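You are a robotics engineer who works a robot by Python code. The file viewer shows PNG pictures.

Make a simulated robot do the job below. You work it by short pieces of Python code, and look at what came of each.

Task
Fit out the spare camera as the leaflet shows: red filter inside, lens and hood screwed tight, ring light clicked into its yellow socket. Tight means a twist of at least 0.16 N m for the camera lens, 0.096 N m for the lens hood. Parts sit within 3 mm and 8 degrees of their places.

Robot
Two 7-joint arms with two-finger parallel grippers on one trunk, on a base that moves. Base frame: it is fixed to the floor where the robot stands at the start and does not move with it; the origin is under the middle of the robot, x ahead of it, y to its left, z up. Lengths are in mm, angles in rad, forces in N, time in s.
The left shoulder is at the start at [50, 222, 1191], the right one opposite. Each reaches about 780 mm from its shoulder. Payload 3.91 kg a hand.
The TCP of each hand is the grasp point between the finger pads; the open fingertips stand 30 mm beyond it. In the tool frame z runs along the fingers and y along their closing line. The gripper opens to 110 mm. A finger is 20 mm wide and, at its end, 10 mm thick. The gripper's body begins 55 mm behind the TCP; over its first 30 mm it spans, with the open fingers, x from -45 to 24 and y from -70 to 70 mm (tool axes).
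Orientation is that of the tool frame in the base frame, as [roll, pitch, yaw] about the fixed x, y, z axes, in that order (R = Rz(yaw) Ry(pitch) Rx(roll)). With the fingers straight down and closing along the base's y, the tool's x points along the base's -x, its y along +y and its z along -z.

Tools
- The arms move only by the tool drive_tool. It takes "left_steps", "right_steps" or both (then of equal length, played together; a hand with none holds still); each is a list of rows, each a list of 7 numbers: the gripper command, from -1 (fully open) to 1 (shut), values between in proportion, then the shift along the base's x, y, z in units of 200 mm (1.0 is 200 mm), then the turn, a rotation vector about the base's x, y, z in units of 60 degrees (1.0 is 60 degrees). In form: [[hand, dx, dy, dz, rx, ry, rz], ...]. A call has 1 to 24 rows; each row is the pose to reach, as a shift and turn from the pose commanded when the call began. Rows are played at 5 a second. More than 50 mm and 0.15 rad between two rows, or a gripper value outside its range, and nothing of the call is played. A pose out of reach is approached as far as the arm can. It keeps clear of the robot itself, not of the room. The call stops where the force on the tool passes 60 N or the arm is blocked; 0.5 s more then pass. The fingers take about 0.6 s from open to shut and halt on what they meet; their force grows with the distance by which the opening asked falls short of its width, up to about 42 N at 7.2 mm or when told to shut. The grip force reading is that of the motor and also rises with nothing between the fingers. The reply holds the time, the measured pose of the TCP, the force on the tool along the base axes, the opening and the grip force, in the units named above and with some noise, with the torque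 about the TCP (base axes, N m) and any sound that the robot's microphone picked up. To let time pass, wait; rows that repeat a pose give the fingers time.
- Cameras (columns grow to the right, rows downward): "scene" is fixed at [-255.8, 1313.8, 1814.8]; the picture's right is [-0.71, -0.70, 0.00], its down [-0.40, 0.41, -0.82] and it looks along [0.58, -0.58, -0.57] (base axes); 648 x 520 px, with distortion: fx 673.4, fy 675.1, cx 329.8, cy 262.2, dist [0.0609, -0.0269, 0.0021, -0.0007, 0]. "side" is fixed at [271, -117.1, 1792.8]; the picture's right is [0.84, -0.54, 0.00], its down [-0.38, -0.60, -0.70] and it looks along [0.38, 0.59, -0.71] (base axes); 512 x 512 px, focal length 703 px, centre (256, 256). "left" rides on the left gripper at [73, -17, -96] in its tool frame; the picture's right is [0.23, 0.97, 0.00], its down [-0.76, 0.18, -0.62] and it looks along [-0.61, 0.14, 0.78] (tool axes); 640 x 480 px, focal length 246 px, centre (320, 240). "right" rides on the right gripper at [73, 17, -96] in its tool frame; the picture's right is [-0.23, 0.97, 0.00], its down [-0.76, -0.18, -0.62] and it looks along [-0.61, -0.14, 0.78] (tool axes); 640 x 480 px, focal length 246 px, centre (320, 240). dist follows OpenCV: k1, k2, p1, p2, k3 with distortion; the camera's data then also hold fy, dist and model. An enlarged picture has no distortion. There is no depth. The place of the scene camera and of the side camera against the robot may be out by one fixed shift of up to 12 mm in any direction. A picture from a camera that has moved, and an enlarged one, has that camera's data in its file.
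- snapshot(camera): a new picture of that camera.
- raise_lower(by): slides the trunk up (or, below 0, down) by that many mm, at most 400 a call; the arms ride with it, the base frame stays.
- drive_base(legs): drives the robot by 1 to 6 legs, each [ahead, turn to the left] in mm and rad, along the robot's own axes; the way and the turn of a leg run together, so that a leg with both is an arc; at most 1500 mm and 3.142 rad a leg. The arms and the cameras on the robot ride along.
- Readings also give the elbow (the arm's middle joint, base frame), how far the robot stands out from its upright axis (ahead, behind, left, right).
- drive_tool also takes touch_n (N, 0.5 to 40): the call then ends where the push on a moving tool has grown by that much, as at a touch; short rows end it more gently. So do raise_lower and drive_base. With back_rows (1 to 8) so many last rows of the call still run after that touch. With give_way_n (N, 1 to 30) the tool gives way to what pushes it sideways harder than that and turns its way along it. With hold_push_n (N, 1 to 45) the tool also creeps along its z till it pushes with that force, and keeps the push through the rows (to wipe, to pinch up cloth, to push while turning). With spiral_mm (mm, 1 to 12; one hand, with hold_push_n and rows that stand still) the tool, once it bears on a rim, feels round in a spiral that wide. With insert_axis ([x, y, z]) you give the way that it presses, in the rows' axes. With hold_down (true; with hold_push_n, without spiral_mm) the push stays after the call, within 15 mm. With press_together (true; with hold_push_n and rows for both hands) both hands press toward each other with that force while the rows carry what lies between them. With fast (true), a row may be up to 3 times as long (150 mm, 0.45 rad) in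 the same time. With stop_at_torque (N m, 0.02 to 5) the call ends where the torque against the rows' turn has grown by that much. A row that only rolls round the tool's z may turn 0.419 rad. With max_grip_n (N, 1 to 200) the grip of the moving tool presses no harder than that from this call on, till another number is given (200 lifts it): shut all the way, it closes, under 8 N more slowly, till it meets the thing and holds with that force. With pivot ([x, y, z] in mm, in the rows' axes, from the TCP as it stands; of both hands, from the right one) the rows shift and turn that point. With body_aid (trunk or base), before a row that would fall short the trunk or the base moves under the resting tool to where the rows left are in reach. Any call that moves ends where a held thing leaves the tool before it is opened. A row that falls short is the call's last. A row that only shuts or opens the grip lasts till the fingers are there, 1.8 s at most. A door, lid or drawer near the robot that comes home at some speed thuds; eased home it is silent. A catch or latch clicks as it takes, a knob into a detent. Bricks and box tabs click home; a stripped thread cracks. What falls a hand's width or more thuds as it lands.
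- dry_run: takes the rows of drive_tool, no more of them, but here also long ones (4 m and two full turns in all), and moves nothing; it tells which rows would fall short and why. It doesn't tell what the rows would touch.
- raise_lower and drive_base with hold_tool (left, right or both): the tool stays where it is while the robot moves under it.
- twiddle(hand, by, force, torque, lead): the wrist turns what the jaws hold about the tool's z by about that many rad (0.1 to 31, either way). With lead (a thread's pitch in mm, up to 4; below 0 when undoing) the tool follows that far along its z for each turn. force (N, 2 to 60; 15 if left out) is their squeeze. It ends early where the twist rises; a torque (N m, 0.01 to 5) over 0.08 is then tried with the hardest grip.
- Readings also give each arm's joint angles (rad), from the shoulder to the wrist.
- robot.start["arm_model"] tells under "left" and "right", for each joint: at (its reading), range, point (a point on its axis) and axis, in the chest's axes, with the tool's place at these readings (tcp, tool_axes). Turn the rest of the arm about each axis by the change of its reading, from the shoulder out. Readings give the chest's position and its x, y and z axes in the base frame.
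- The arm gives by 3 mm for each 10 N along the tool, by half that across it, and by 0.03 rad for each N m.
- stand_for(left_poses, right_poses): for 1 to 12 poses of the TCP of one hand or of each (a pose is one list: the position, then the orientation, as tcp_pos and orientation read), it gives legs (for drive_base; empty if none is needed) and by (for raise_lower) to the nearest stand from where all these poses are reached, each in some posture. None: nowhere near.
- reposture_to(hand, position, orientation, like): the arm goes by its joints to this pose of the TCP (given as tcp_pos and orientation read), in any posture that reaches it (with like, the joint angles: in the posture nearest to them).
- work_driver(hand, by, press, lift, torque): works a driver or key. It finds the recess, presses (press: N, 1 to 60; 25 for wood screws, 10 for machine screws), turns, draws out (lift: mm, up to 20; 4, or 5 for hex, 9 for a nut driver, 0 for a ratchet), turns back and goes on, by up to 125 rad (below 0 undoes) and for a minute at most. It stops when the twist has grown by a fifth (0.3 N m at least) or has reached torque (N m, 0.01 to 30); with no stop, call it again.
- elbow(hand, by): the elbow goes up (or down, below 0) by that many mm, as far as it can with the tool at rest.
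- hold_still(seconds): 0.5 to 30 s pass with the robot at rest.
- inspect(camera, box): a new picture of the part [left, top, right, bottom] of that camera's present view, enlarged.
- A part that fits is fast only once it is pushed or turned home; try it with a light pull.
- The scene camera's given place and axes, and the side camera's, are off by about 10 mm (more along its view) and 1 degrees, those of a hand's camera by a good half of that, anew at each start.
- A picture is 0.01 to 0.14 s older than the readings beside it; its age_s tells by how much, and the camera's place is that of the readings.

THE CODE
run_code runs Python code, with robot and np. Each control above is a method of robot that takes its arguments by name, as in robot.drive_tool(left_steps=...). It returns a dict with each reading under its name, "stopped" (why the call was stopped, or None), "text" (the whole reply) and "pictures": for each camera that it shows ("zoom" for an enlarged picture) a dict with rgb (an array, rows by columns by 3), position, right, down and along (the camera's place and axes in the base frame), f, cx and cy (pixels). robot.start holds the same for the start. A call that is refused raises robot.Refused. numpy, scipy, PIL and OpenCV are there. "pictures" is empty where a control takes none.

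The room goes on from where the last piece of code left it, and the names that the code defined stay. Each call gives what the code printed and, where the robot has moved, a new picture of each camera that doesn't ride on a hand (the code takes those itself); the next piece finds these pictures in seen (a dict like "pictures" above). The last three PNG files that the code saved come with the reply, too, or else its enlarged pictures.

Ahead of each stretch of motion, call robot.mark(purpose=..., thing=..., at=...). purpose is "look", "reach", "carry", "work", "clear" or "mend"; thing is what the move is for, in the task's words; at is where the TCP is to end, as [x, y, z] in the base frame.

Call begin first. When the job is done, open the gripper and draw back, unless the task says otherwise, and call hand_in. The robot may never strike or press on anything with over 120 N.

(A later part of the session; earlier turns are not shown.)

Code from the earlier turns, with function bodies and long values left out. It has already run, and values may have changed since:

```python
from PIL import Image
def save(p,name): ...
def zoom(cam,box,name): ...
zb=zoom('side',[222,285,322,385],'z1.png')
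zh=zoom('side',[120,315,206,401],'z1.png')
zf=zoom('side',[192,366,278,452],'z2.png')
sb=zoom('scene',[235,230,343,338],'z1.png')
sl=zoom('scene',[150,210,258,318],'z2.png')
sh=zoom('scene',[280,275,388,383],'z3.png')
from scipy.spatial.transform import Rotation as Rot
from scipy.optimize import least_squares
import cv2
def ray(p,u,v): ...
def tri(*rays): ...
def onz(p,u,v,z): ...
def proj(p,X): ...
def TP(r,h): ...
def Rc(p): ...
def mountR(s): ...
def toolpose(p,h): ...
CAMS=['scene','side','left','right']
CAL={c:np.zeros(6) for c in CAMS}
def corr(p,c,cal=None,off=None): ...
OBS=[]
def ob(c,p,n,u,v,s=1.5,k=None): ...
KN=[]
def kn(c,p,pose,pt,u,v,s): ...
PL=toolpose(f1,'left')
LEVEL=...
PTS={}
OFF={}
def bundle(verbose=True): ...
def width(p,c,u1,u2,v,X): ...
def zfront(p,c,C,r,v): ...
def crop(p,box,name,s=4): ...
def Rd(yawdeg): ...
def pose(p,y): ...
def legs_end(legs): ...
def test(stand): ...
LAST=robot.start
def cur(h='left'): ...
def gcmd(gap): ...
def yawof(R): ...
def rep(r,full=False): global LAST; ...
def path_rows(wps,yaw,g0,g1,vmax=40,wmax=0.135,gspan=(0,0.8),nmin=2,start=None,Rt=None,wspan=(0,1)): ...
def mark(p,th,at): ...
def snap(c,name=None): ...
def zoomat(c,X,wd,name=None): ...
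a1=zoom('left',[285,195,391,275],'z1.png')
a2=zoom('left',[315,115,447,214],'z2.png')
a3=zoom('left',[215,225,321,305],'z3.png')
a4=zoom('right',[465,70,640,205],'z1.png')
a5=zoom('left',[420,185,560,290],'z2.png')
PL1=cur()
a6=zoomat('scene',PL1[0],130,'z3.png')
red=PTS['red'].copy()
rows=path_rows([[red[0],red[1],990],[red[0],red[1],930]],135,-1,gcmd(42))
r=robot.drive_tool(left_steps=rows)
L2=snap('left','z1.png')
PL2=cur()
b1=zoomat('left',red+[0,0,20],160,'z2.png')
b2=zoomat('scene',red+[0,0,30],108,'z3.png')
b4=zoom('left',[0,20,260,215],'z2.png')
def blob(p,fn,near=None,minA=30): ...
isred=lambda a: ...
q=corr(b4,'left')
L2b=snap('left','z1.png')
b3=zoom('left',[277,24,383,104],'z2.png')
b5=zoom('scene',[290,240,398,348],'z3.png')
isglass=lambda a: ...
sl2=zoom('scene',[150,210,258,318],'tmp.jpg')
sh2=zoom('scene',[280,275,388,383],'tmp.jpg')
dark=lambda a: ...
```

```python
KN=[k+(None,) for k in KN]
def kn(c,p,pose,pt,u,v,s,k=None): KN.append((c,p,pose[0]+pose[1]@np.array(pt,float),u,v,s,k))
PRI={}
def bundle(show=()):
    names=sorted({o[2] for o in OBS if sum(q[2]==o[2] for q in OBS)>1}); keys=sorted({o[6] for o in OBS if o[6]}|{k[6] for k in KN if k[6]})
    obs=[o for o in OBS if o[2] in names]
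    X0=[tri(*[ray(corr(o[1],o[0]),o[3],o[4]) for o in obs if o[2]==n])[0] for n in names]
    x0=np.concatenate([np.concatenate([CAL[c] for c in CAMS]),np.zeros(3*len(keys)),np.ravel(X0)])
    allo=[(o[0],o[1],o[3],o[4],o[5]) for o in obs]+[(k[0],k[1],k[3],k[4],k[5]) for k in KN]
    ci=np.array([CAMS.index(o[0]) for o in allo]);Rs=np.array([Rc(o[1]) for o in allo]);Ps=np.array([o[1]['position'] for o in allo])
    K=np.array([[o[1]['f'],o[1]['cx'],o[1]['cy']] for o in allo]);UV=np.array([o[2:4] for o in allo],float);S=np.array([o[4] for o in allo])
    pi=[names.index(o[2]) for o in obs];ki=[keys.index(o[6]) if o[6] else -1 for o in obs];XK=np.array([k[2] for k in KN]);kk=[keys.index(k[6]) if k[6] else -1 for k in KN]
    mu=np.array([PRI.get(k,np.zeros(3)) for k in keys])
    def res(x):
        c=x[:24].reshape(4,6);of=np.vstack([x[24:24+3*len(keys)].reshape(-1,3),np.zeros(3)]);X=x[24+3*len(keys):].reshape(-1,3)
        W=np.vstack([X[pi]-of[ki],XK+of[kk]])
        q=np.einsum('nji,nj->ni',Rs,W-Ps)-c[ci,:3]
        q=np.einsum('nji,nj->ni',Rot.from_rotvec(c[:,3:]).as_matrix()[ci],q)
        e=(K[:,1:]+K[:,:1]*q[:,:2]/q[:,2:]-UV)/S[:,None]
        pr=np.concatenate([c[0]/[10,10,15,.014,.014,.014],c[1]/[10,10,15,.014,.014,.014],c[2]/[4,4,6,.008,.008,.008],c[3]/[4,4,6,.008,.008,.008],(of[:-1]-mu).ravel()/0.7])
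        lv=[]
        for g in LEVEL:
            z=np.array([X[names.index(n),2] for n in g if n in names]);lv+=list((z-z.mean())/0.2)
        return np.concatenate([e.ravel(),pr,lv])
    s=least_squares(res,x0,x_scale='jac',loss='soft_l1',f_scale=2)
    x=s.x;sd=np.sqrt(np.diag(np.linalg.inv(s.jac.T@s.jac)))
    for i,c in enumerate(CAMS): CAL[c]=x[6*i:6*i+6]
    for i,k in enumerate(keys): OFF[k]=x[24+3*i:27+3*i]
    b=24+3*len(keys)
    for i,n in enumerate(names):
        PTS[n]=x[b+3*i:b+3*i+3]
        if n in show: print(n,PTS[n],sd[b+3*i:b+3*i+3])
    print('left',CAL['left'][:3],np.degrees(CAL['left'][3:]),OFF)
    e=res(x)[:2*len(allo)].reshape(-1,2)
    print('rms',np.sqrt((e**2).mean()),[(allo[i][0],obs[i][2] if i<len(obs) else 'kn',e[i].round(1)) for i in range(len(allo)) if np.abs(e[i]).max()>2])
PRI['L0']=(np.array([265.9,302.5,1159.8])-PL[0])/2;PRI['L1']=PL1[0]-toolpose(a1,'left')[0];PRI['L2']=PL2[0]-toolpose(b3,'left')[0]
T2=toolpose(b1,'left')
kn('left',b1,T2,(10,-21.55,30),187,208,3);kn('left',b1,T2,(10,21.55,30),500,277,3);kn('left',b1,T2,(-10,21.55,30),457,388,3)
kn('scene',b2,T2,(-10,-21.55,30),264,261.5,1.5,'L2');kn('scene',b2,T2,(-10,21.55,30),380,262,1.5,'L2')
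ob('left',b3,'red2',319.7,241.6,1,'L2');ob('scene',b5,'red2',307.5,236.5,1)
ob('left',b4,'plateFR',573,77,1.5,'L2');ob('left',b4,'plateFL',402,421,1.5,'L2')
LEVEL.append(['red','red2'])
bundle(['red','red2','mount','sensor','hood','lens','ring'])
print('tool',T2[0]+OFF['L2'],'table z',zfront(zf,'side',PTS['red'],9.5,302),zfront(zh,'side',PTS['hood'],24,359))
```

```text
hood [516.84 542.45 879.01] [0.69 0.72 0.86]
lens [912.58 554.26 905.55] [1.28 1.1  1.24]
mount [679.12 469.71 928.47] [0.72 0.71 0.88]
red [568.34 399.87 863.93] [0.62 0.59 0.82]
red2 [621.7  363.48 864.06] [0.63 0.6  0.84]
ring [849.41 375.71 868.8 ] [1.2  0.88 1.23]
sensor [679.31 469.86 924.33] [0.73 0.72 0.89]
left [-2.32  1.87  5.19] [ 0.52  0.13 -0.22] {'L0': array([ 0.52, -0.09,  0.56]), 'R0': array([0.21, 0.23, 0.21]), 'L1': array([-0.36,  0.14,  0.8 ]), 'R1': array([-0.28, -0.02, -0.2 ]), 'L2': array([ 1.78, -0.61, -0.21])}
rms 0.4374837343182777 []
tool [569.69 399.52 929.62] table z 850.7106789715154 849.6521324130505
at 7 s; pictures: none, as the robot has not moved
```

```python
red=PTS['red2'].copy();G=np.array([red[0],red[1],red[2]+22.7])
mark('reach','red filter',G)
rows=path_rows([[G[0],G[1],912],G],None,gcmd(42),gcmd(34),vmax=22,start=(T2[0]+OFF['L2'],PL2[1]))
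r=robot.drive_tool(left_steps=rows);rep(r)
c1=zoomat('left',red,120,'z1.png');PL3=cur();T3=toolpose(c1,'left')
c2=zoomat('scene',red+[0,0,10],108,'z2.png')
e=blob(c1,isglass,minA=3000);print(e,T3[0],PL3[0],G)
def intool(p,u,v,z,h='left'):
    t,R=toolpose(p,h);o,d=ray(corr(p,h),u,v);o=R.T@(o-t);d=R.T@d;return o+d*(z-o[2])/d[2]
for x in e: print(intool(c1,*x[0],22.7))
```

```text
t 8.2 tcp [623.7 362.8 887.5] yaw 134.8 z [-0.0004, -0.0047, -1.0] F [-0.8, -0.4, -0.5] T [0.0, -0.03, 0.0] gap 33.8 gf 0.1 stop None {"left joints allow a turn about the tool's z of": [2.967, -3.142]}
[(array([479.4, 329.2]), array([ 67.1, 294.1]), 180), (array([323.4, 107.8]), array([129.4, 141. ]), 84)] [623.37 364.02 886.91] [623.53 363.41 887.2 ] [621.7  363.48 886.76]
[-7.43 20.91 22.7 ]
[13.88 -1.93 22.7 ]
at 8 s; pictures: scene, side, z1.png, z2.png
```

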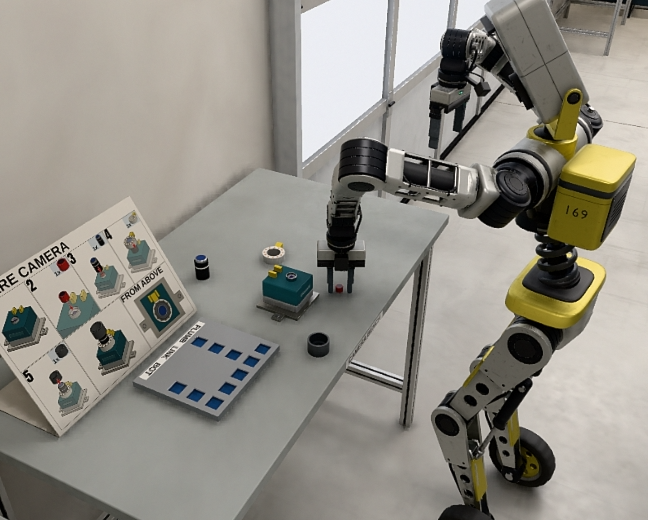

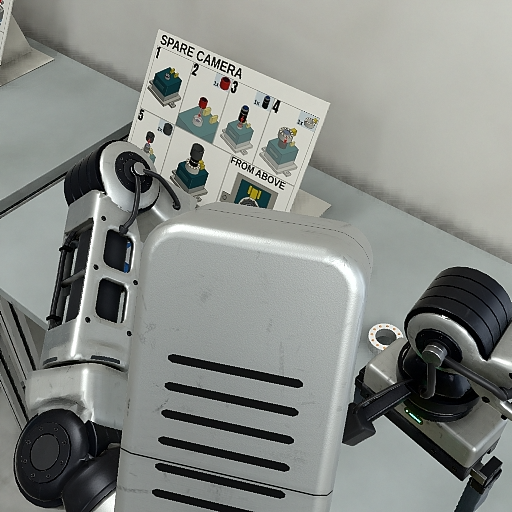

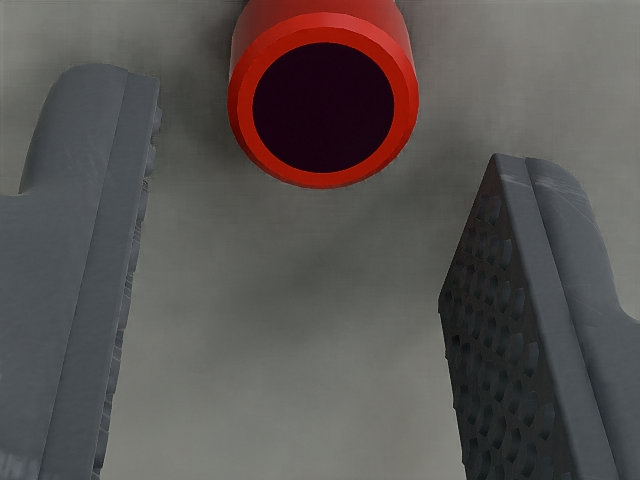

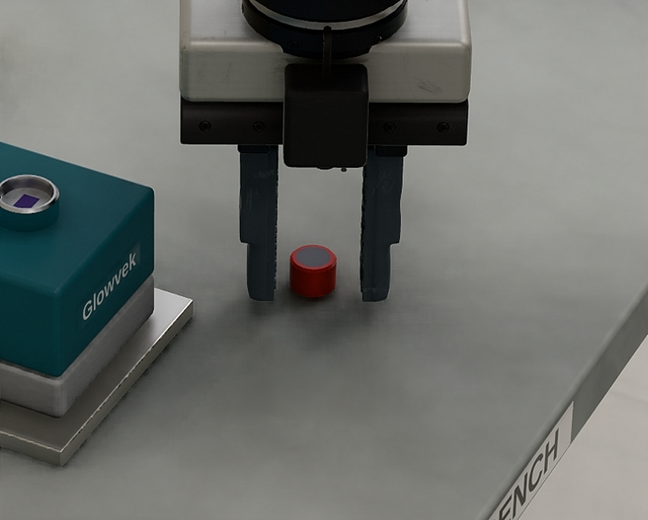

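```python
c1b=zoomat('left',red,120,'z1.png');T3=toolpose(c1b,'left')
c2b=zoomat('scene',red+[0,0,10],108,'z2.png')
print(c1['age_s'],c1b['age_s'],T3[0])
e=blob(c1b,isglass,minA=3000);print(e)
for x in e: print(intool(c1b,*x[0],22.7))
print(blob(c2b,isred),proj(corr(c2b,'scene'),red),[proj(corr(c2b,'scene'),T3[0]+T3[1]@np.array([-10,y,30])) for y in(-17,17)])
print(tri(ray(corr(c1b,'left'),*e[-1][0]),ray(corr(c2b,'scene'),313,256)))
```

```text
0.109 0.109 [623.37 364.02 886.91]
[(array([471.3, 320.3]), array([ 50.9, 260.5]), 2), (array([323.4, 107.8]), array([129.4, 141. ]), 84)]
[-6.51 19.69 22.7 ]
[13.88 -1.93 22.7 ]
[(array([313.7, 257.8]), array([22.1, 41.2]), 93)] [321.51 276.84] [array([275.39, 304.52]), array([360.31, 304.99])]
(array([634.25, 355.46, 863.75]), [0.1, 0.1])
at 8 s; pictures: z1.png, z2.png
```

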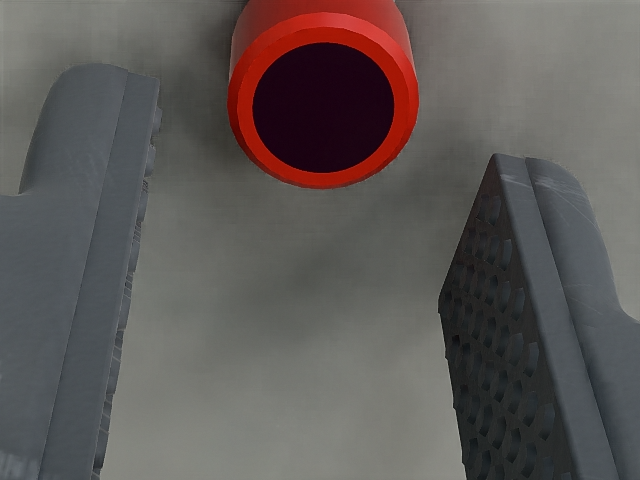

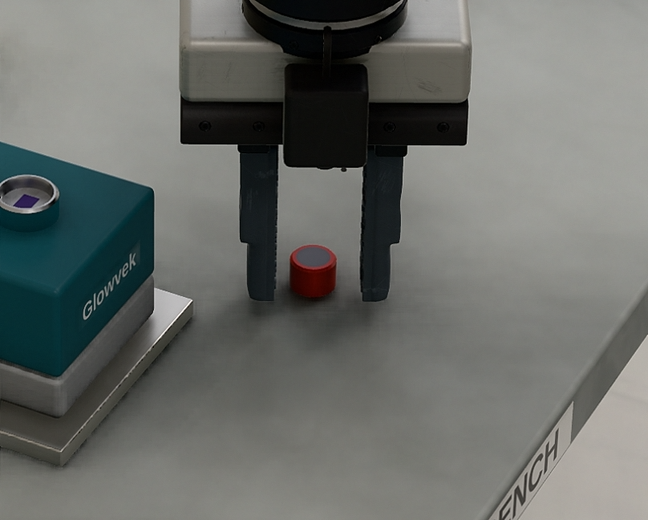

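```python
d=T3[1]@np.array([13.88,-1.93,0]);d[2]=-0.3;G=T3[0]+d;print(d)
mark('reach','red filter',G)
r=robot.drive_tool(left_steps=[[gcmd(34),*map(float,d*a/200),0,0,0] for a in (0.5,1)]);rep(r)
red=np.array([634.25,355.46,863.9])
c3=zoomat('left',red,120,'z1.png');T4=toolpose(c3,'left');PL4=cur()
c4=zoomat('scene',red+[0,0,10],108,'z2.png')
e=blob(c3,isglass,minA=3000);print(e,T4[0])
for x in e: print(intool(c3,*x[0],22.7))
print(blob(c4,isred),proj(corr(c4,'scene'),red))
```

```text
[11.15 -8.48 -0.3 ]
t 9.0 tcp [635.4 355.3 887.2] yaw 134.8 z [0.0003, -0.004, -1.0] F [0.2, -0.5, -0.5] T [-0.01, 0.02, -0.04] gap 33.8 gf 0.0 stop None {"left joints allow a turn about the tool's z of": [2.967, -3.142]}
[(array([478.3, 369.3]), array([ 46.4, 191. ]), 175), (array([323.8, 241.7]), array([115.2, 133.8]), 87)] [633.82 355.73 886.57]
[-11.5   20.91  22.7 ]
[ 0.35  0.43 22.7 ]
[(array([325.4, 281.2]), array([23.1, 39.5]), 92)] [324.66 279.54]
at 9 s; pictures: scene, side, z1.png, z2.png
```

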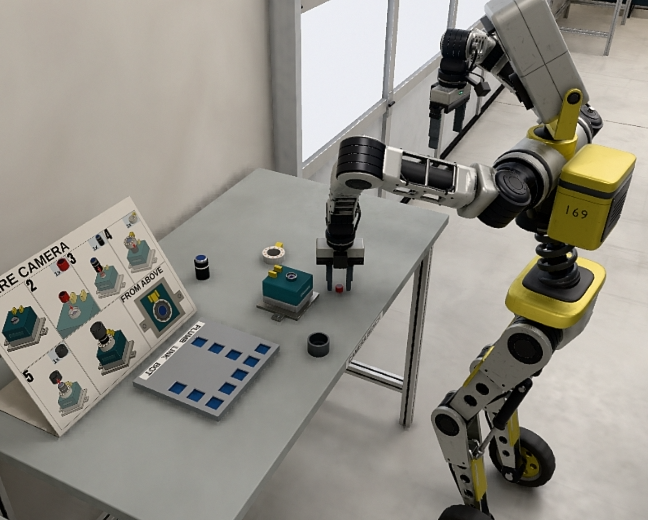

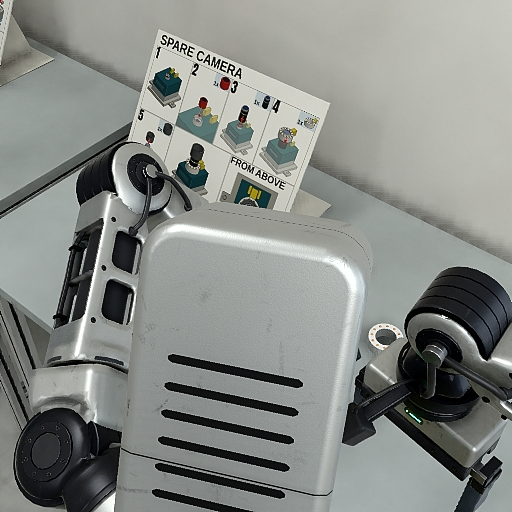

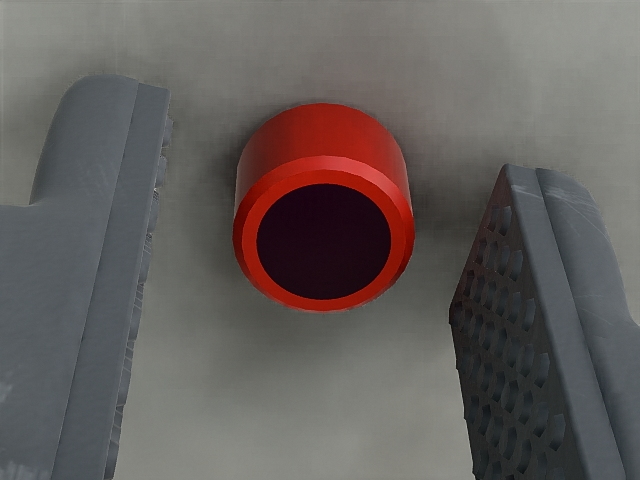

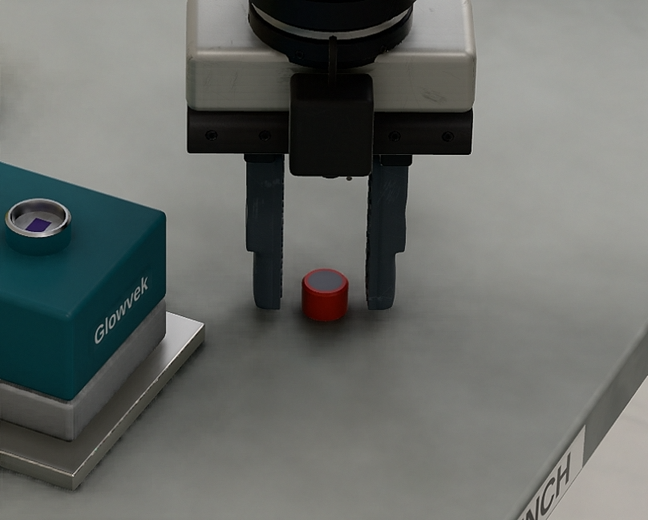

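```python
ob('left',c1b,'red3',323.4,107.8,1,'L3');ob('left',c3,'red3',323.8,241.7+1.5,1,'L4');ob('scene',c4,'red3',325.3,280,1)
PRI['L3']=PL3[0]-T3[0];PRI['L4']=PL4[0]-T4[0];LEVEL[-1].append('red3')
r=robot.drive_tool(left_steps=[[1,0,0,0,0,0,0]],max_grip_n=18);rep(r)
assert 14<r['left_finger_gap']<21
m=PTS['mount'].copy()
mark('carry','red filter',[m[0],m[1],961])
rows=path_rows([[red[0],red[1],992],[m[0],m[1],992],[m[0],m[1],976]],None,1,1,vmax=28)
r=robot.drive_tool(left_steps=rows);rep(r)
d1=zoomat('left',m+[0,0,12],120,'z1.png');T5=toolpose(d1,'left');PL5=cur();PRI['L5']=PL5[0]-T5[0]
d2=zoomat('scene',m+[0,0,10],108,'z2.png');d3=snap('left','z3.png')
e=blob(d1,isred,minA=3000);print(e,T5[0])
for x in e: print(intool(d1,*x[0],22.7))
print(proj(corr(d1,'left'),m),proj(corr(d1,'left'),PTS['sensor']))
```

```text
t 10.1 tcp [635.4 355.4 887.4] yaw 134.8 z [0.0003, -0.0054, -1.0] F [-0.4, -0.5, 0.1] T [-0.02, 0.0, -0.01] gap 18.0 gf 14.7 stop None {'left_mean force': [0.07, -0.17, 0.05], 'right_mean force': [-0.06, -0.12, -0.06], "left joints allow a turn about the tool's z of": [2.967, -3.142]}
t 12.6 tcp [678.4 469.9 977.6] yaw 134.8 z [0.0003, -0.0054, -1.0] F [0.5, -0.7, -0.7] T [0.0, 0.01, -0.01] gap 17.7 gf 16.6 stop None {"left joints allow a turn about the tool's z of": [2.443, -3.84]}
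[(array([318.7, 286.7]), array([144.7, 214.2]), 10)] [677.69 471.27 977.48]
[ 4.19 -1.05 22.7 ]
[320.88 192.19] [318.51 176.26]
at 13 s; pictures: scene, side, z1.png, z2.png, z3.png
```

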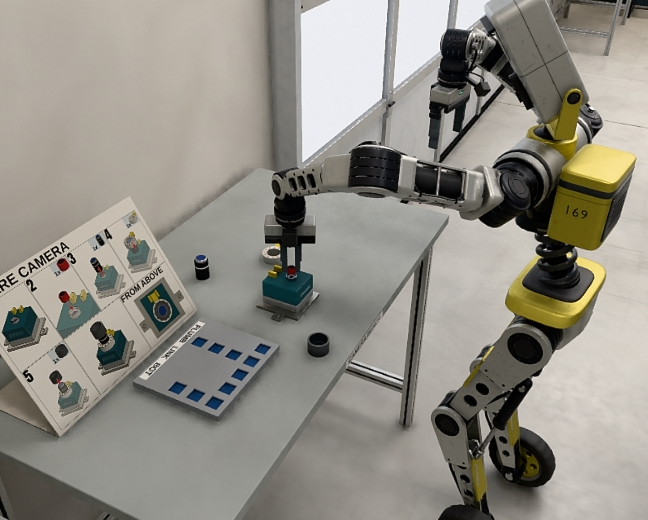

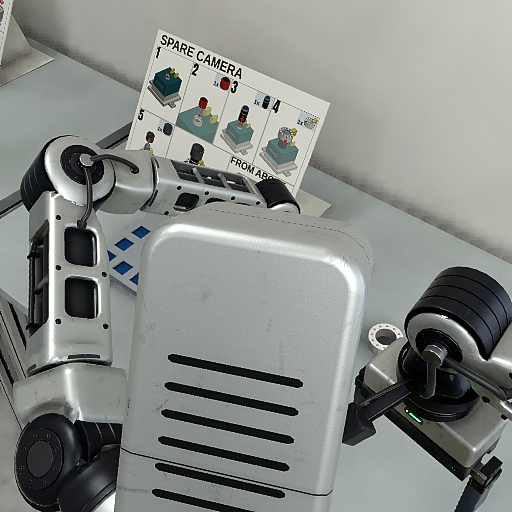

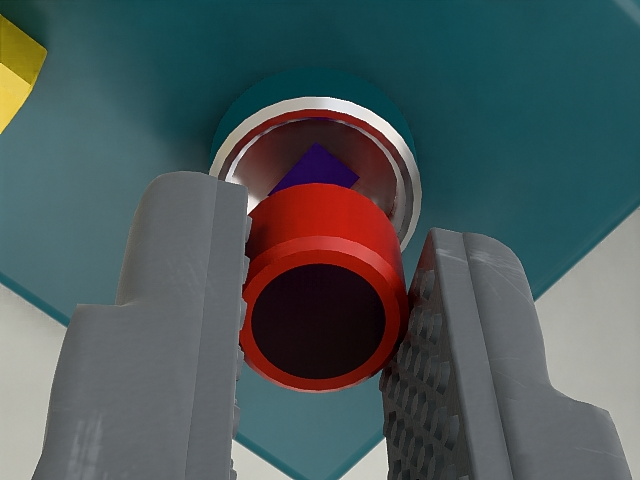

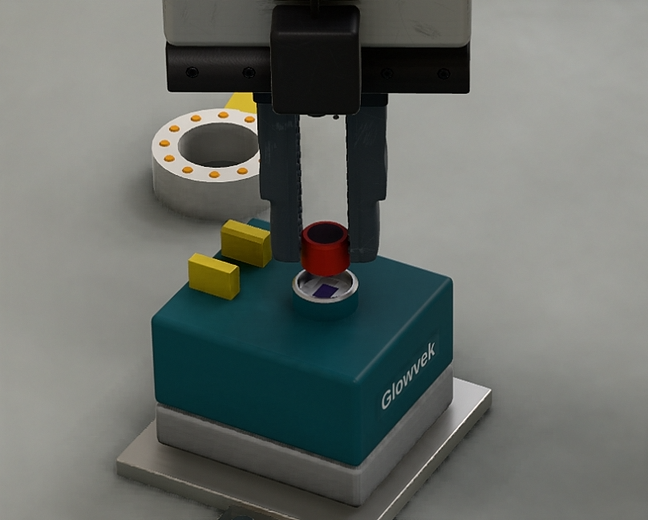

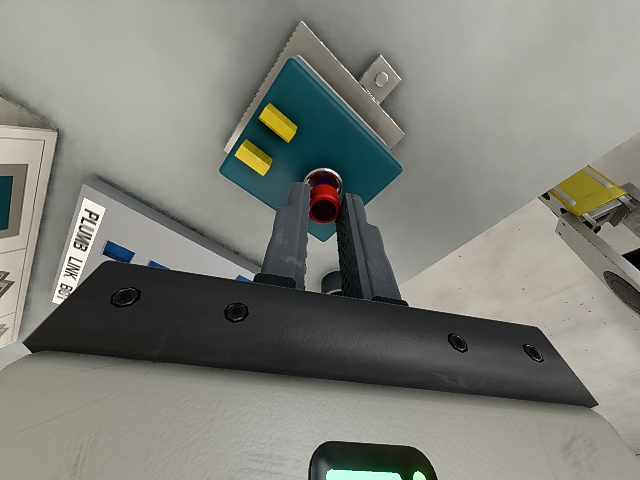

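```python
def fitcirc(q,uv,z,r=None):
    P=np.array([onz(q,u,v,z)[:2] for u,v in uv])
    f=lambda x:np.linalg.norm(P-x[:2],axis=1)-(r or x[2])
    s=least_squares(f,[*P.mean(0),10] if r is None else P.mean(0));return s.x,np.abs(s.fun).max()
def overlay(q,circs,name,pts=(),s=2):
    im=cv2.resize(np.asarray(q['rgb']).astype(np.uint8),None,fx=s,fy=s,interpolation=cv2.INTER_CUBIC);th=np.linspace(0,2*np.pi,60)
    for C,rr in circs:
        for u,v in proj(q,np.c_[C[0]+rr*np.cos(th),C[1]+rr*np.sin(th),np.full(60,C[2])]): cv2.circle(im,(int(u*s),int(v*s)),1,(0,255,0),-1)
    for X in pts:
        u,v=proj(q,X);cv2.drawMarker(im,(int(u*s),int(v*s)),(255,0,255),cv2.MARKER_CROSS,8)
    Image.fromarray(im).save(name)
q=corr(d1,'left');qs=corr(d2,'scene')
uv=[(210,172),(218,152),(235,129),(260,110),(290,99),(316,97),(345,101),(372,113),(395,132),(412,157),(421,185),(421,205),(414,230),(402,250)]
c,er=fitcirc(q,uv,927.7);print(c,er)
um=proj(q,[c[0],c[1],928.5]);print(um)
Xm=tri(ray(q,*um),ray(qs,325.3,285.5));Xf=tri(ray(q,318,320.5),ray(qs,325.2,235));print(Xm,Xf,Xm[0]-Xf[0],intool(d1,318,320.5,22.7))
overlay(q,[([c[0],c[1],927.7],c[2]),(Xf[0],7),(Xf[0]-[0,0,1],9.5),(Xf[0]-[0,0,13],9.5),([c[0],c[1],927.7],10.3)],'z1.png')
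d4=zoom('left',[205,85,345,190],'z2.png')
q=corr(d4,'left');print({n:proj(q,X).round(1).tolist() for n,X in PTS.items() if (proj(q,X)>0).all() and (proj(q,X)<[640,480]).all()})
```

```text
[678.33 471.19  12.68] 0.08948711515794017
[313.64 203.6 ]
(array([678.2 , 471.12, 928.38]), [0.1, 0.1]) (array([677.01, 471.65, 952.81]), [0.1, 0.1]) [  1.19  -0.52 -24.43] [ 0.35 -0.18 22.7 ]
{'mount': [544.7, 461.9], 'sensor': [542.7, 448.3], 'topBL': [66.7, 392.7], 's1': [263.9, 402.2], 's2': [299.3, 365.0], 's3': [172.1, 270.7], 's4': [138.1, 311.7], 's5': [381.1, 252.5], 's6': [419.3, 208.0], 's7': [283.7, 91.8], 's8': [248.7, 142.9]}
at 13 s; pictures: z1.png, z2.png
```

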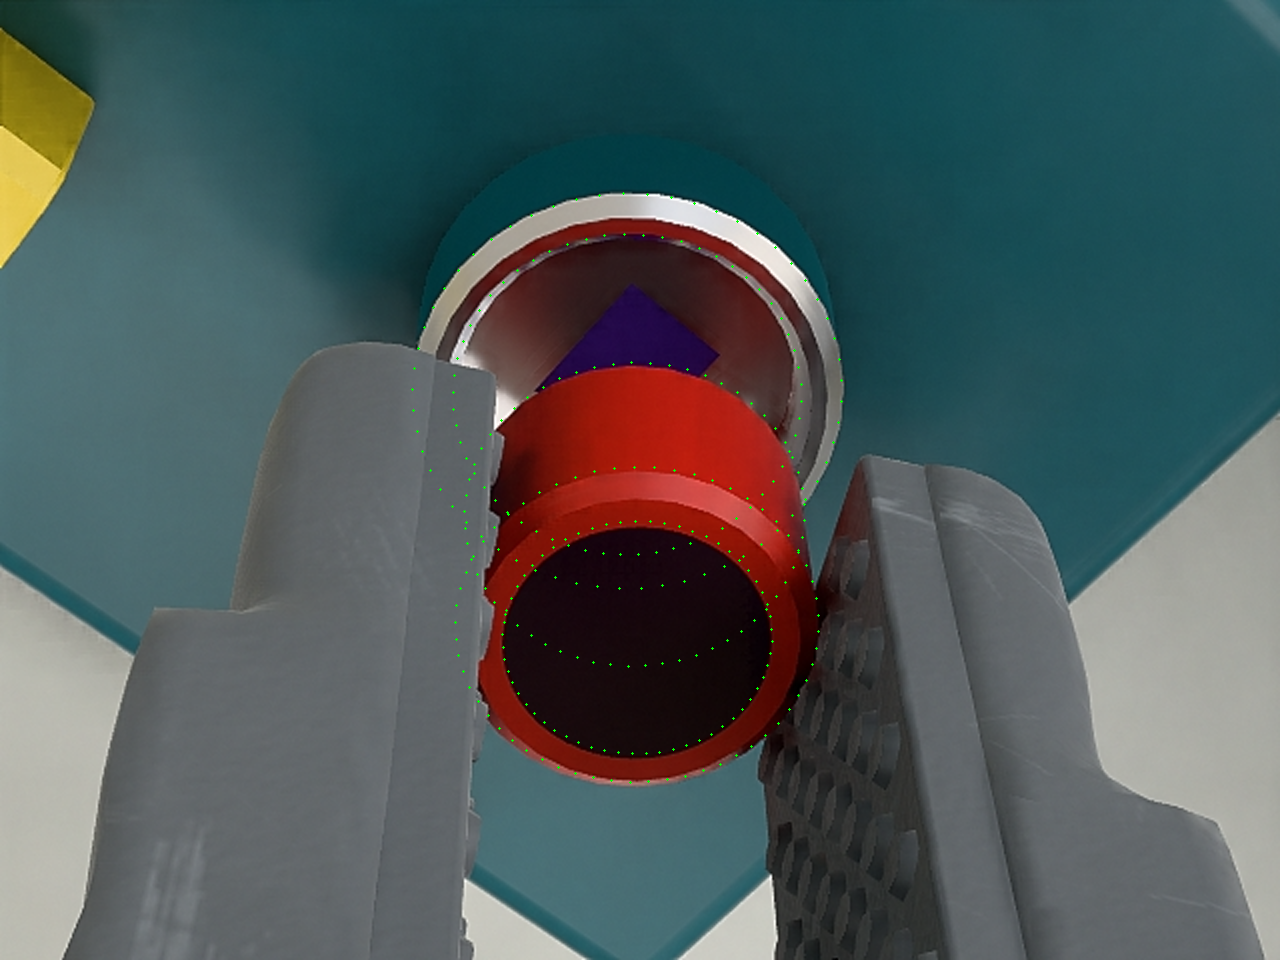

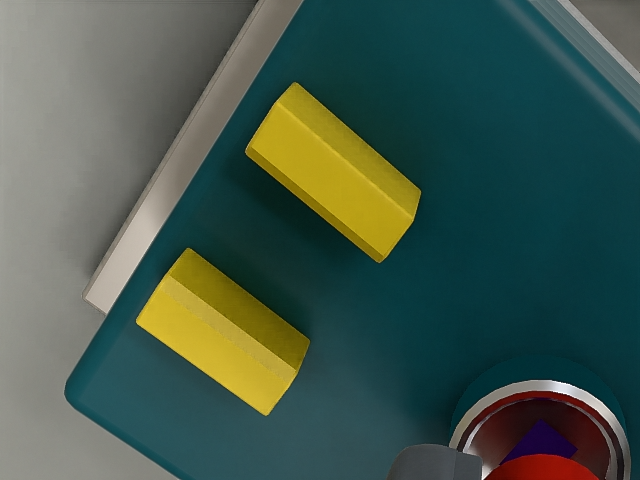

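```python
ob('left',d1,'mount',*um,1,'L5');ob('scene',d2,'mount',325.3,285.5,1)
rows=[[1,1.2/200,-0.55/200,-z/200,0,0,0] for z in (4,8,11,13,14.5,15.5,16.5,17.5)]
r=robot.drive_tool(left_steps=rows,touch_n=3);rep(r)
e1=zoomat('left',m+[0,0,5],120,'z1.png');T6=toolpose(e1,'left')
e2=zoomat('scene',m+[0,0,10],108,'z2.png');print(T6[0],blob(e2,isred),blob(d2,isred))
```

```text
t 14.8 tcp [679.4 469.  961.8] yaw 134.8 z [0.001, -0.0047, -1.0] F [-0.5, 0.9, -0.2] T [0.0, -0.01, 0.02] gap 17.7 gf 16.6 stop stopped in row 8 (left hand): the force on the tool changed by as much as was asked; the commanded pose now lies on the row's line, as far along as the tool got {"left joints allow a turn about the tool's z of": [2.443, -3.84], 'stopped in row 8 (left hand)': "the force on the tool changed by as much as was asked; the commanded pose now lies on the row's line, as far along as the tool got"}
[678.23 468.9  961.93] [] [(array([325.4, 248.4]), array([ 3.5, 14.4]), 90)]
at 15 s; pictures: scene, side, z1.png, z2.png
```

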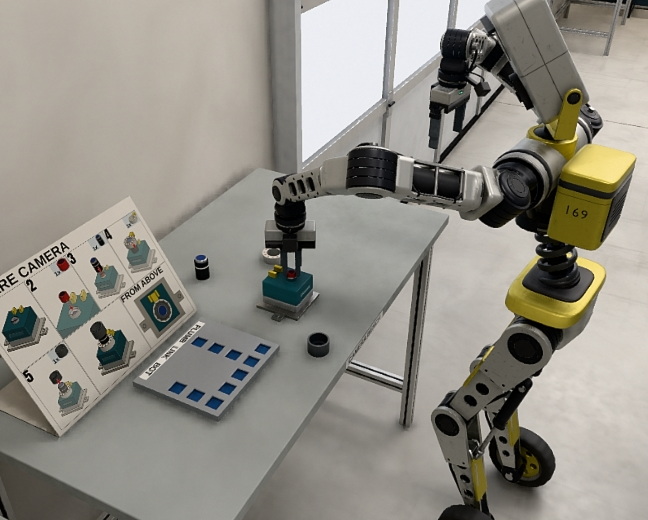

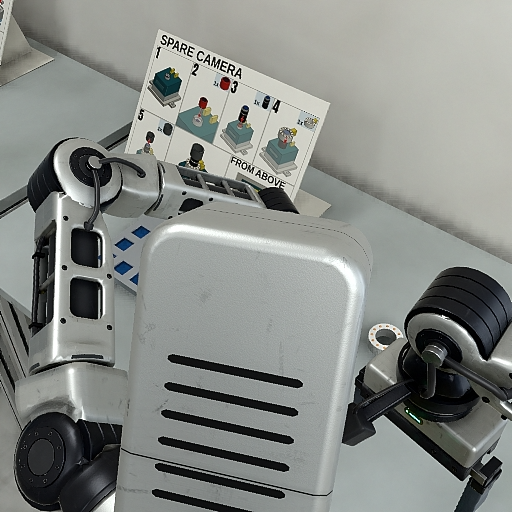

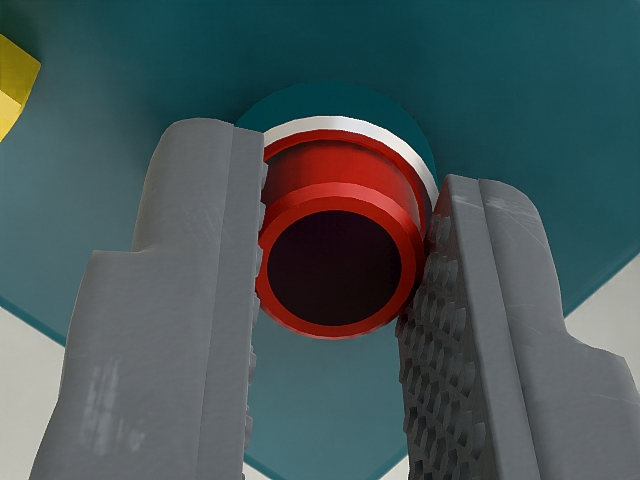

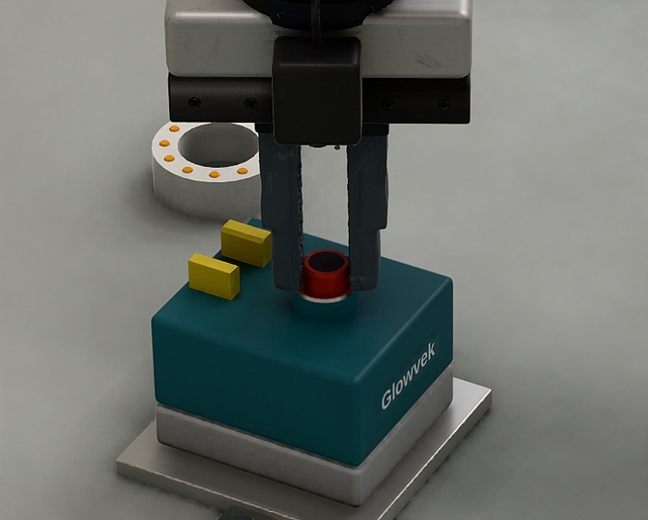

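```python
t,R=cur()
mark('clear','red filter',t+[0,0,45])
rows=[[gcmd(30),0,0,0,0,0,0]]+[[gcmd(g),0,0,z/200,0,0,0] for g,z in ((30,6),(32,18),(45,34),(58,45))]
r=robot.drive_tool(left_steps=rows);rep(r)
e3=zoomat('left',m+[0,0,5],120,'z1.png');T7=toolpose(e3,'left');PL7=cur();PRI['L7']=PL7[0]-T7[0]
e4=zoomat('scene',m+[0,0,10],108,'z2.png');print(T7[0],blob(e3,isglass,minA=2000),blob(e3,isred,minA=2000),blob(e4,isred))
```

```text
t 16.5 tcp [ 681.   469.1 1006. ] yaw 134.8 z [0.001, -0.0047, -1.0] F [0.0, 0.2, -0.4] T [0.0, -0.01, 0.01] gap 58.0 gf 0.0 stop None {"left joints allow a turn about the tool's z of": [2.443, -3.84]}
[ 680.31  469.13 1005.22] [(array([610.5, 444.6]), array([ 61.7, 116.7]), 16), (array([304. , 200.2]), array([172.7, 197.8]), 8)] [(array([310.1, 258.5]), array([102.1, 108.4]), 88), (array([312.3, 241. ]), array([140.4, 168.1]), 12)] [(array([326.2, 261.8]), array([21.7, 37.1]), 89), (array([328. , 265.5]), array([30.1, 51.5]), 101)]
at 17 s; pictures: scene, side, z1.png, z2.png
```

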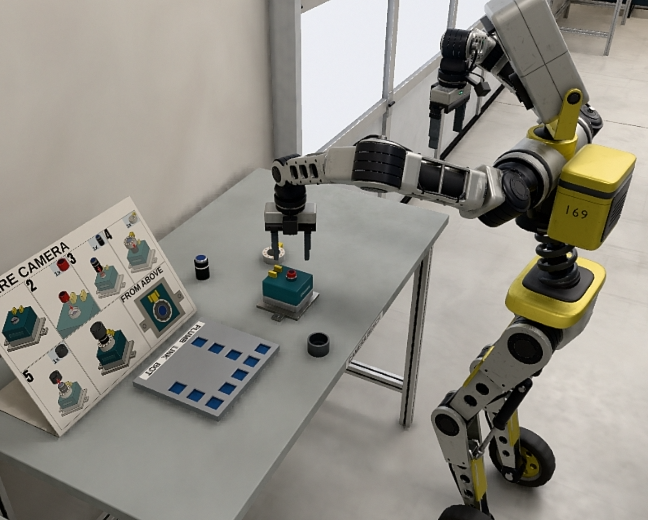

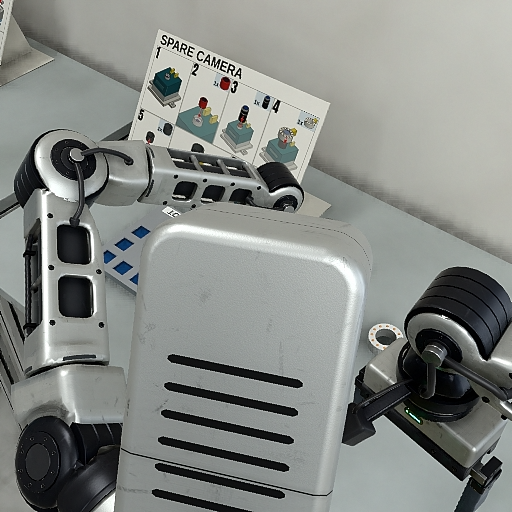

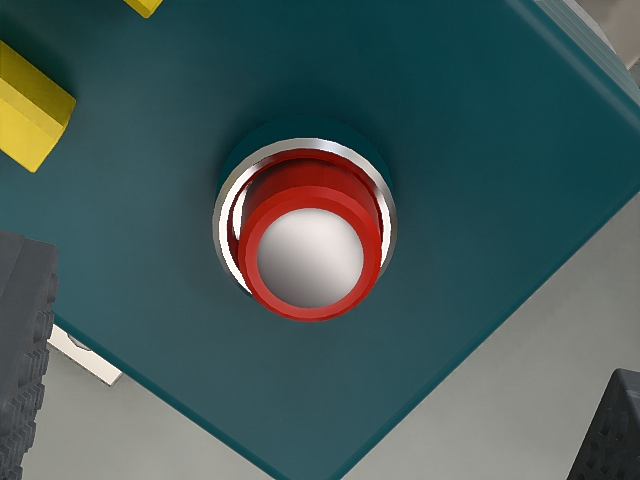

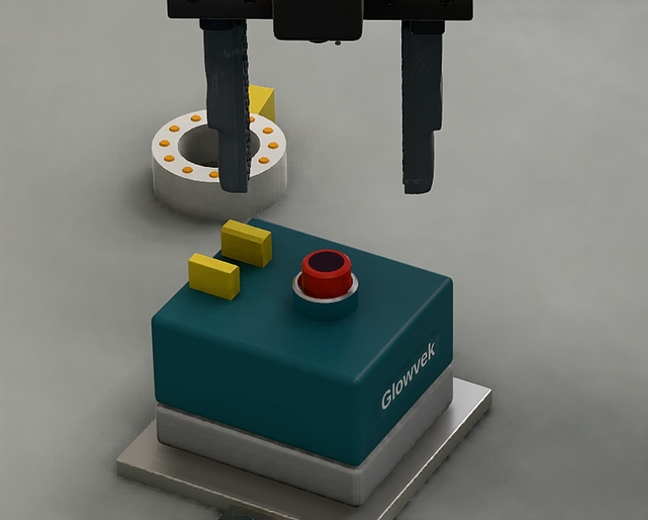

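```python
ob('left',e3,'red4',310.1,258.8,1,'L7');ob('scene',e4,'red4',326.2,261.5,1)
q=corr(e3,'left');c,er=fitcirc(q,[(213,225),(222,184),(248,154),(275,141),(305,138),(340,145),(370,165),(390,195),(397,230),(388,265),(225,272),(240,290)],927.7);print(c,er,tri(ray(q,310.1,258.8),ray(corr(e4,'scene'),326.2,261.5)))
ob('left',e3,'mount',*proj(q,[c[0],c[1],928.5]),1.5,'L7')
e5=snap('left')
mark('reach','camera lens',[871,417,1006])
r=robot.drive_base(legs=[[130,-0.15]]);rep(r,True)
h1=snap('left','z1.png');PL8=cur();PRI['L8']=PL8[0]-toolpose(h1,'left')[0]
h2=zoomat('left',PTS['ring']+[8,-12,0],170,'z2.png')
ln=PTS['lens'].copy()
rows=path_rows([[ln[0],ln[1],985],[ln[0],ln[1],905]],135,gcmd(58),gcmd(58),start=PL8);print(robot.dry_run(left_steps=rows)['text'])
```

```text
[679.4  471.91  12.62] 0.21824773932369368 (array([679.14, 470.34, 938.71]), [0.7, 0.7])
t: 21.9
left_tcp_pos: [836.6, 424.6, 1005.4]
left_orientation: [3.14, -0.004, -0.916]
left_wrist_force: [-0.3, 0.4, 1.2]
left_wrist_torque: [-0.01, -0.02, 0.03]
left_finger_gap: 58.0
left_grasp_force: 0.1
left_joint angles: [-0.792, 2.218, 0.447, 1.627, -1.11, 1.133, -0.599]
left_elbow: [581.5, 491.2, 1308.0]
robot x, y, heading: [399.3, 32.8, 0.022]
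chest position: [395.2, 31.0, 1189.8]
stops so far: 1
stopped in leg 1: the robot was blocked (the scanner: something stands in the base's way); the commanded pose is now the measured one
left hand would fall short: row 6, 7, 8 (row 6: joint 1, 2 at its end (1 is at the shoulder); short by 33.0 mm and 0.017 rad; another posture of the arm reaches the last pose; with body_aid the robot looks for a place from which the rows are in reach)
at 22 s; pictures: scene, side, z1.png, z2.png
```

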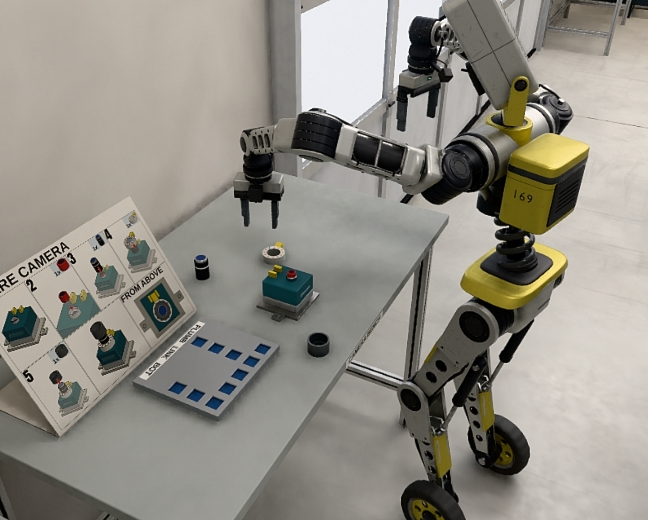

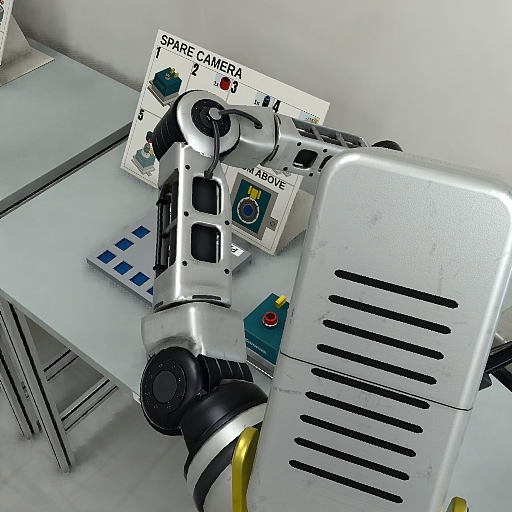

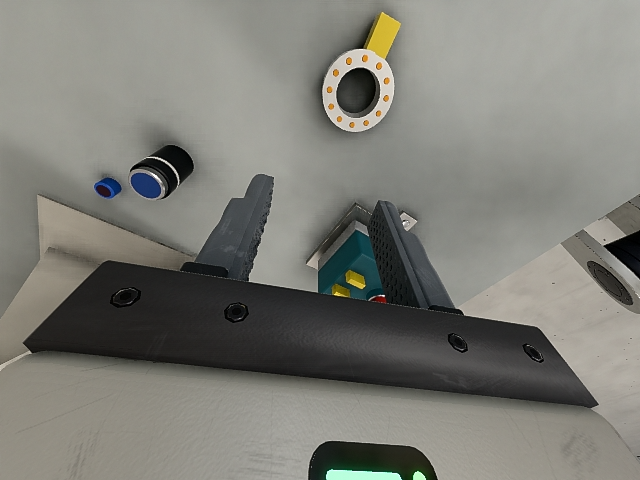

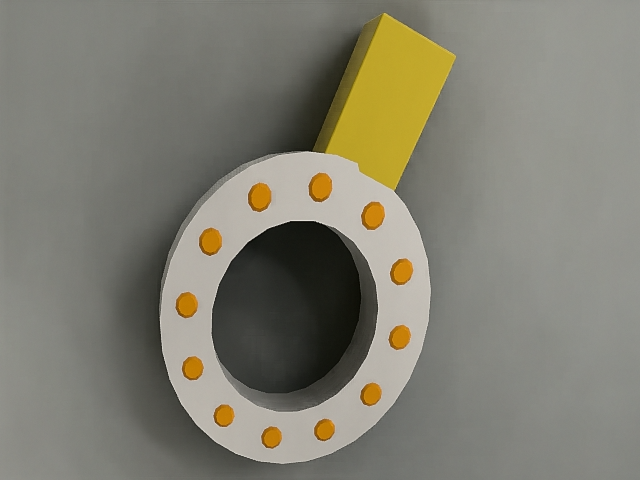

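```python
B=np.array([395.8,31.2,0])
def test2(dh,seq,start,dx=0):
    Rz=Rot.from_euler('z',-dh).as_matrix();t0,R0=start;y0=yawof(R0);rows=[]
    for p,yw in seq:
        q=Rz@(np.array(p)-B-[dx,0,0])+B;rows.append([0,*((q-t0)/200),0,0,(yw-np.degrees(dh)-y0)/60])
    return robot.dry_run(left_steps=[[float(v) for v in r] for r in rows])['text']
seq=[([913,554,975],135),([913,554,903],135),([913,554,1000],135),([680,469,1010],135),([680,469,975],135),([680,469,1030],135),([850,375,960],119),([850,375,882],119),([850,375,1020],119),([680,469,1025],198),([680,469,950],198),([680,469,1030],198),([517,542,980],160),([517,542,890],160),([517,542,1020],160),([680,469,1025],150)]
for dh in (-0.08,-0.12,-0.16,-0.2,-0.25,-0.3): print(dh,test2(dh,seq,PL8))
print(robot.stand_for(left_poses=[pose(p,y) for p,y in seq[:12]])['text'],LAST['stands out'])
h3=zoomat('left',PTS['lens'],120,'z1.png');print(proj(corr(h3,'left'),PTS['lens']))
isblue=lambda a:(a[...,2]>70)&(a[...,2]>1.6*a[...,0])
isled=lambda a:(a[...,0]>150)&(a[...,2]<70)&(a[...,0]>1.3*a[...,1])
print(blob(h3,isblue,minA=2000));print(blob(h2,isled))
h4=zoom('scene',[340,250,600,470],'z2.png')
```

```text
-0.08 left hand would fall short: row 2 (row 2: joint 1 at its end (1 is at the shoulder); short by 50.0 mm and 0.0 rad; another posture of the arm reaches the last pose; with body_aid the robot looks for a place from which the rows are in reach)
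-0.12 left hand would fall short: row 2, 15 (row 2: joint 1 at its end (1 is at the shoulder); short by 34.0 mm and 0.0 rad; another posture of the arm reaches the last pose; with body_aid the robot looks for a place from which the rows are in reach)
-0.16 left hand would fall short: row 2, 13, 15, 16 (row 2: joint 1 at its end (1 is at the shoulder); short by 17.0 mm and 0.0 rad; another posture of the arm reaches the last pose; with body_aid the robot looks for a place from which the rows are in reach)
-0.2 left hand would fall short: row 13, 15, 16 (row 13: joint 2 at its end (1 is at the shoulder); short by 47.0 mm and 0.175 rad; another posture of the arm reaches the last pose; with body_aid the robot looks for a place from which the rows are in reach)
-0.25 every row is in reach
-0.3 every row is in reach
legs: [[0.0, -1.571], [-75.0, 0.0], [0.0, 1.309]]
by: 0.0 [534.0, 293.0, 525.0, 320.0]
[319.76 239.07]
[(array([ 93.8, 267. ]), array([51.4, 90.4]), 122), (array([116.5, 251.1]), array([107. , 139.3]), 92), (array([319.5, 237.3]), array([112.9, 178.5]), 124)]
[(array([272.7, 437.1]), array([16.2, 19.6]), 20), (array([325.7, 429.6]), array([15.5, 19.4]), 25), (array([225. , 415.2]), array([17.3, 19.7]), 8), (array([372.4, 393.8]), array([16.2, 21.1]), 12), (array([193.5, 367.6]), array([18.3, 20.6]), 179), (array([400.7, 336.9]), array([17.8, 23.1]), 5), (array([187.5, 304.3]), array([18.8, 23.1]), 175), (array([402.8, 271.3]), array([18.5, 24. ]), 9), (array([211.5, 240.7]), array([19.4, 24. ]), 173), (array([374. , 215.2]), array([19.7, 26.4]), 8), (array([260.9, 196.3]), array([19.5, 25.8]), 2), (array([321.7, 186.1]), array([19.9, 25.7]), 2)]
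at 22 s; pictures: scene, side, z1.png, z2.png
```

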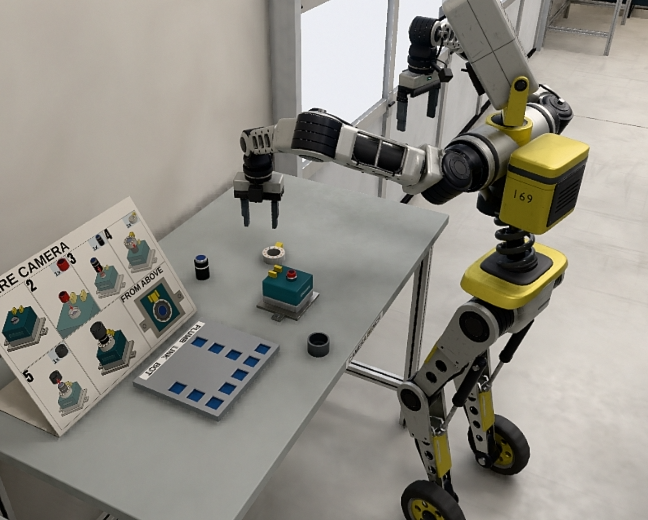

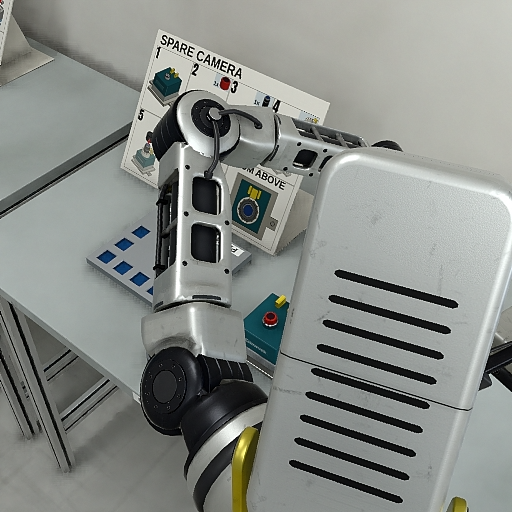

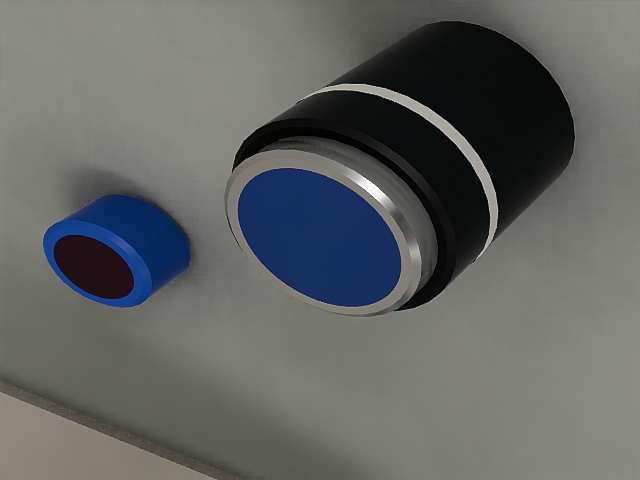

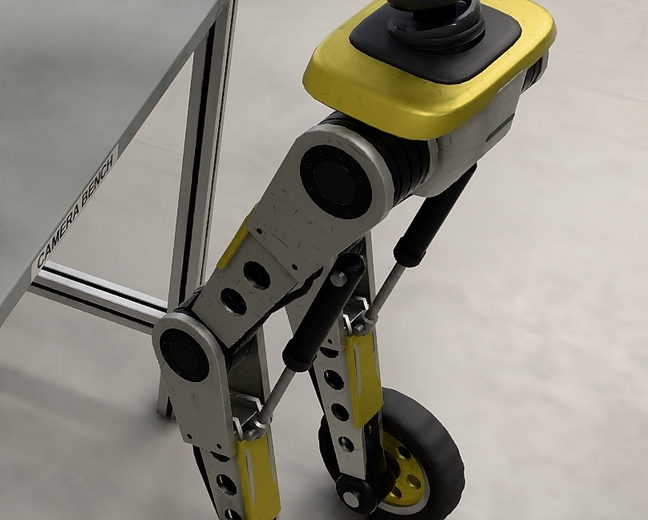

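```python
ob('left',h3,'lens',319.5,237.3,1.2,'L8')
q=corr(h2,'left');c,er=fitcirc(q,[b[0]+[-0.8,0.5] for b in blob(h2,isled)],869.3);print(c,er)
ob('left',h2,'ring',*proj(q,[c[0],c[1],868.8]),1,'L8');ob('left',h2,'plugA',384,12.5,1.2,'L8');ob('left',h2,'plugB',456.5,56,1.2,'L8')
bundle(['red3','red4','mount','sensor','hood','lens','ring','plugA','plugB'])
mark('reach','camera lens',PL8[0])
r=robot.drive_base(legs=[[0,-0.26]],hold_tool='left');rep(r,True)
PL9=cur();B=np.array([*r['chest position'][:2],0]);print(test2(0,seq,PL9))
```

```text
[848.57 375.92  23.43] 0.07350713280474608
hood [516.66 542.84 878.84] [0.54 0.54 0.75]
lens [913.25 555.02 904.78] [0.63 0.75 0.85]
mount [679.13 470.51 927.84] [0.37 0.39 0.62]
plugA [879.8  336.16 868.83] [0.6  0.54 0.85]
plugB [866.09 328.7  868.94] [0.6  0.53 0.84]
red3 [634.12 355.33 863.57] [0.48 0.45 0.6 ]
red4 [679.32 469.59 937.98] [0.42 0.43 0.67]
ring [849.2  376.2  868.67] [0.57 0.51 0.84]
sensor [679.17 470.31 924.13] [0.48 0.48 0.73]
left [-2.43  1.92  5.2 ] [ 0.55  0.18 -0.25] {'L0': array([ 0.54, -0.1 ,  0.57]), 'R0': array([0.18, 0.22, 0.18]), 'L1': array([-0.35,  0.37,  0.77]), 'R1': array([-0.26,  0.04, -0.2 ]), 'L2': array([ 1.67, -0.32, -0.27]), 'L3': array([ 0.04, -0.33,  0.41]), 'L4': array([ 0.84, -0.05,  0.34]), 'L5': array([ 0.97, -0.77, -0.2 ]), 'L7': array([ 0.08, -1.48,  0.26]), 'L8': array([ 0.6 ,  0.31, -0.  ])}
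rms 0.45802398054217125 []
t: 25.6
left_tcp_pos: [834.4, 427.5, 1005.1]
left_orientation: [3.137, -0.008, -0.914]
left_wrist_force: [-0.1, -0.3, 0.7]
left_wrist_torque: [0.0, 0.01, 0.02]
left_finger_gap: 58.0
left_grasp_force: 0.2
left_joint angles: [0.159, 1.834, -0.365, 1.826, -1.354, 1.312, -0.527]
left_elbow: [570.6, 518.5, 1260.7]
robot x, y, heading: [396.0, 31.9, -0.227]
chest position: [395.1, 31.1, 1190.1]
stops so far: 1
every row is in reach
at 26 s; pictures: scene, side
```

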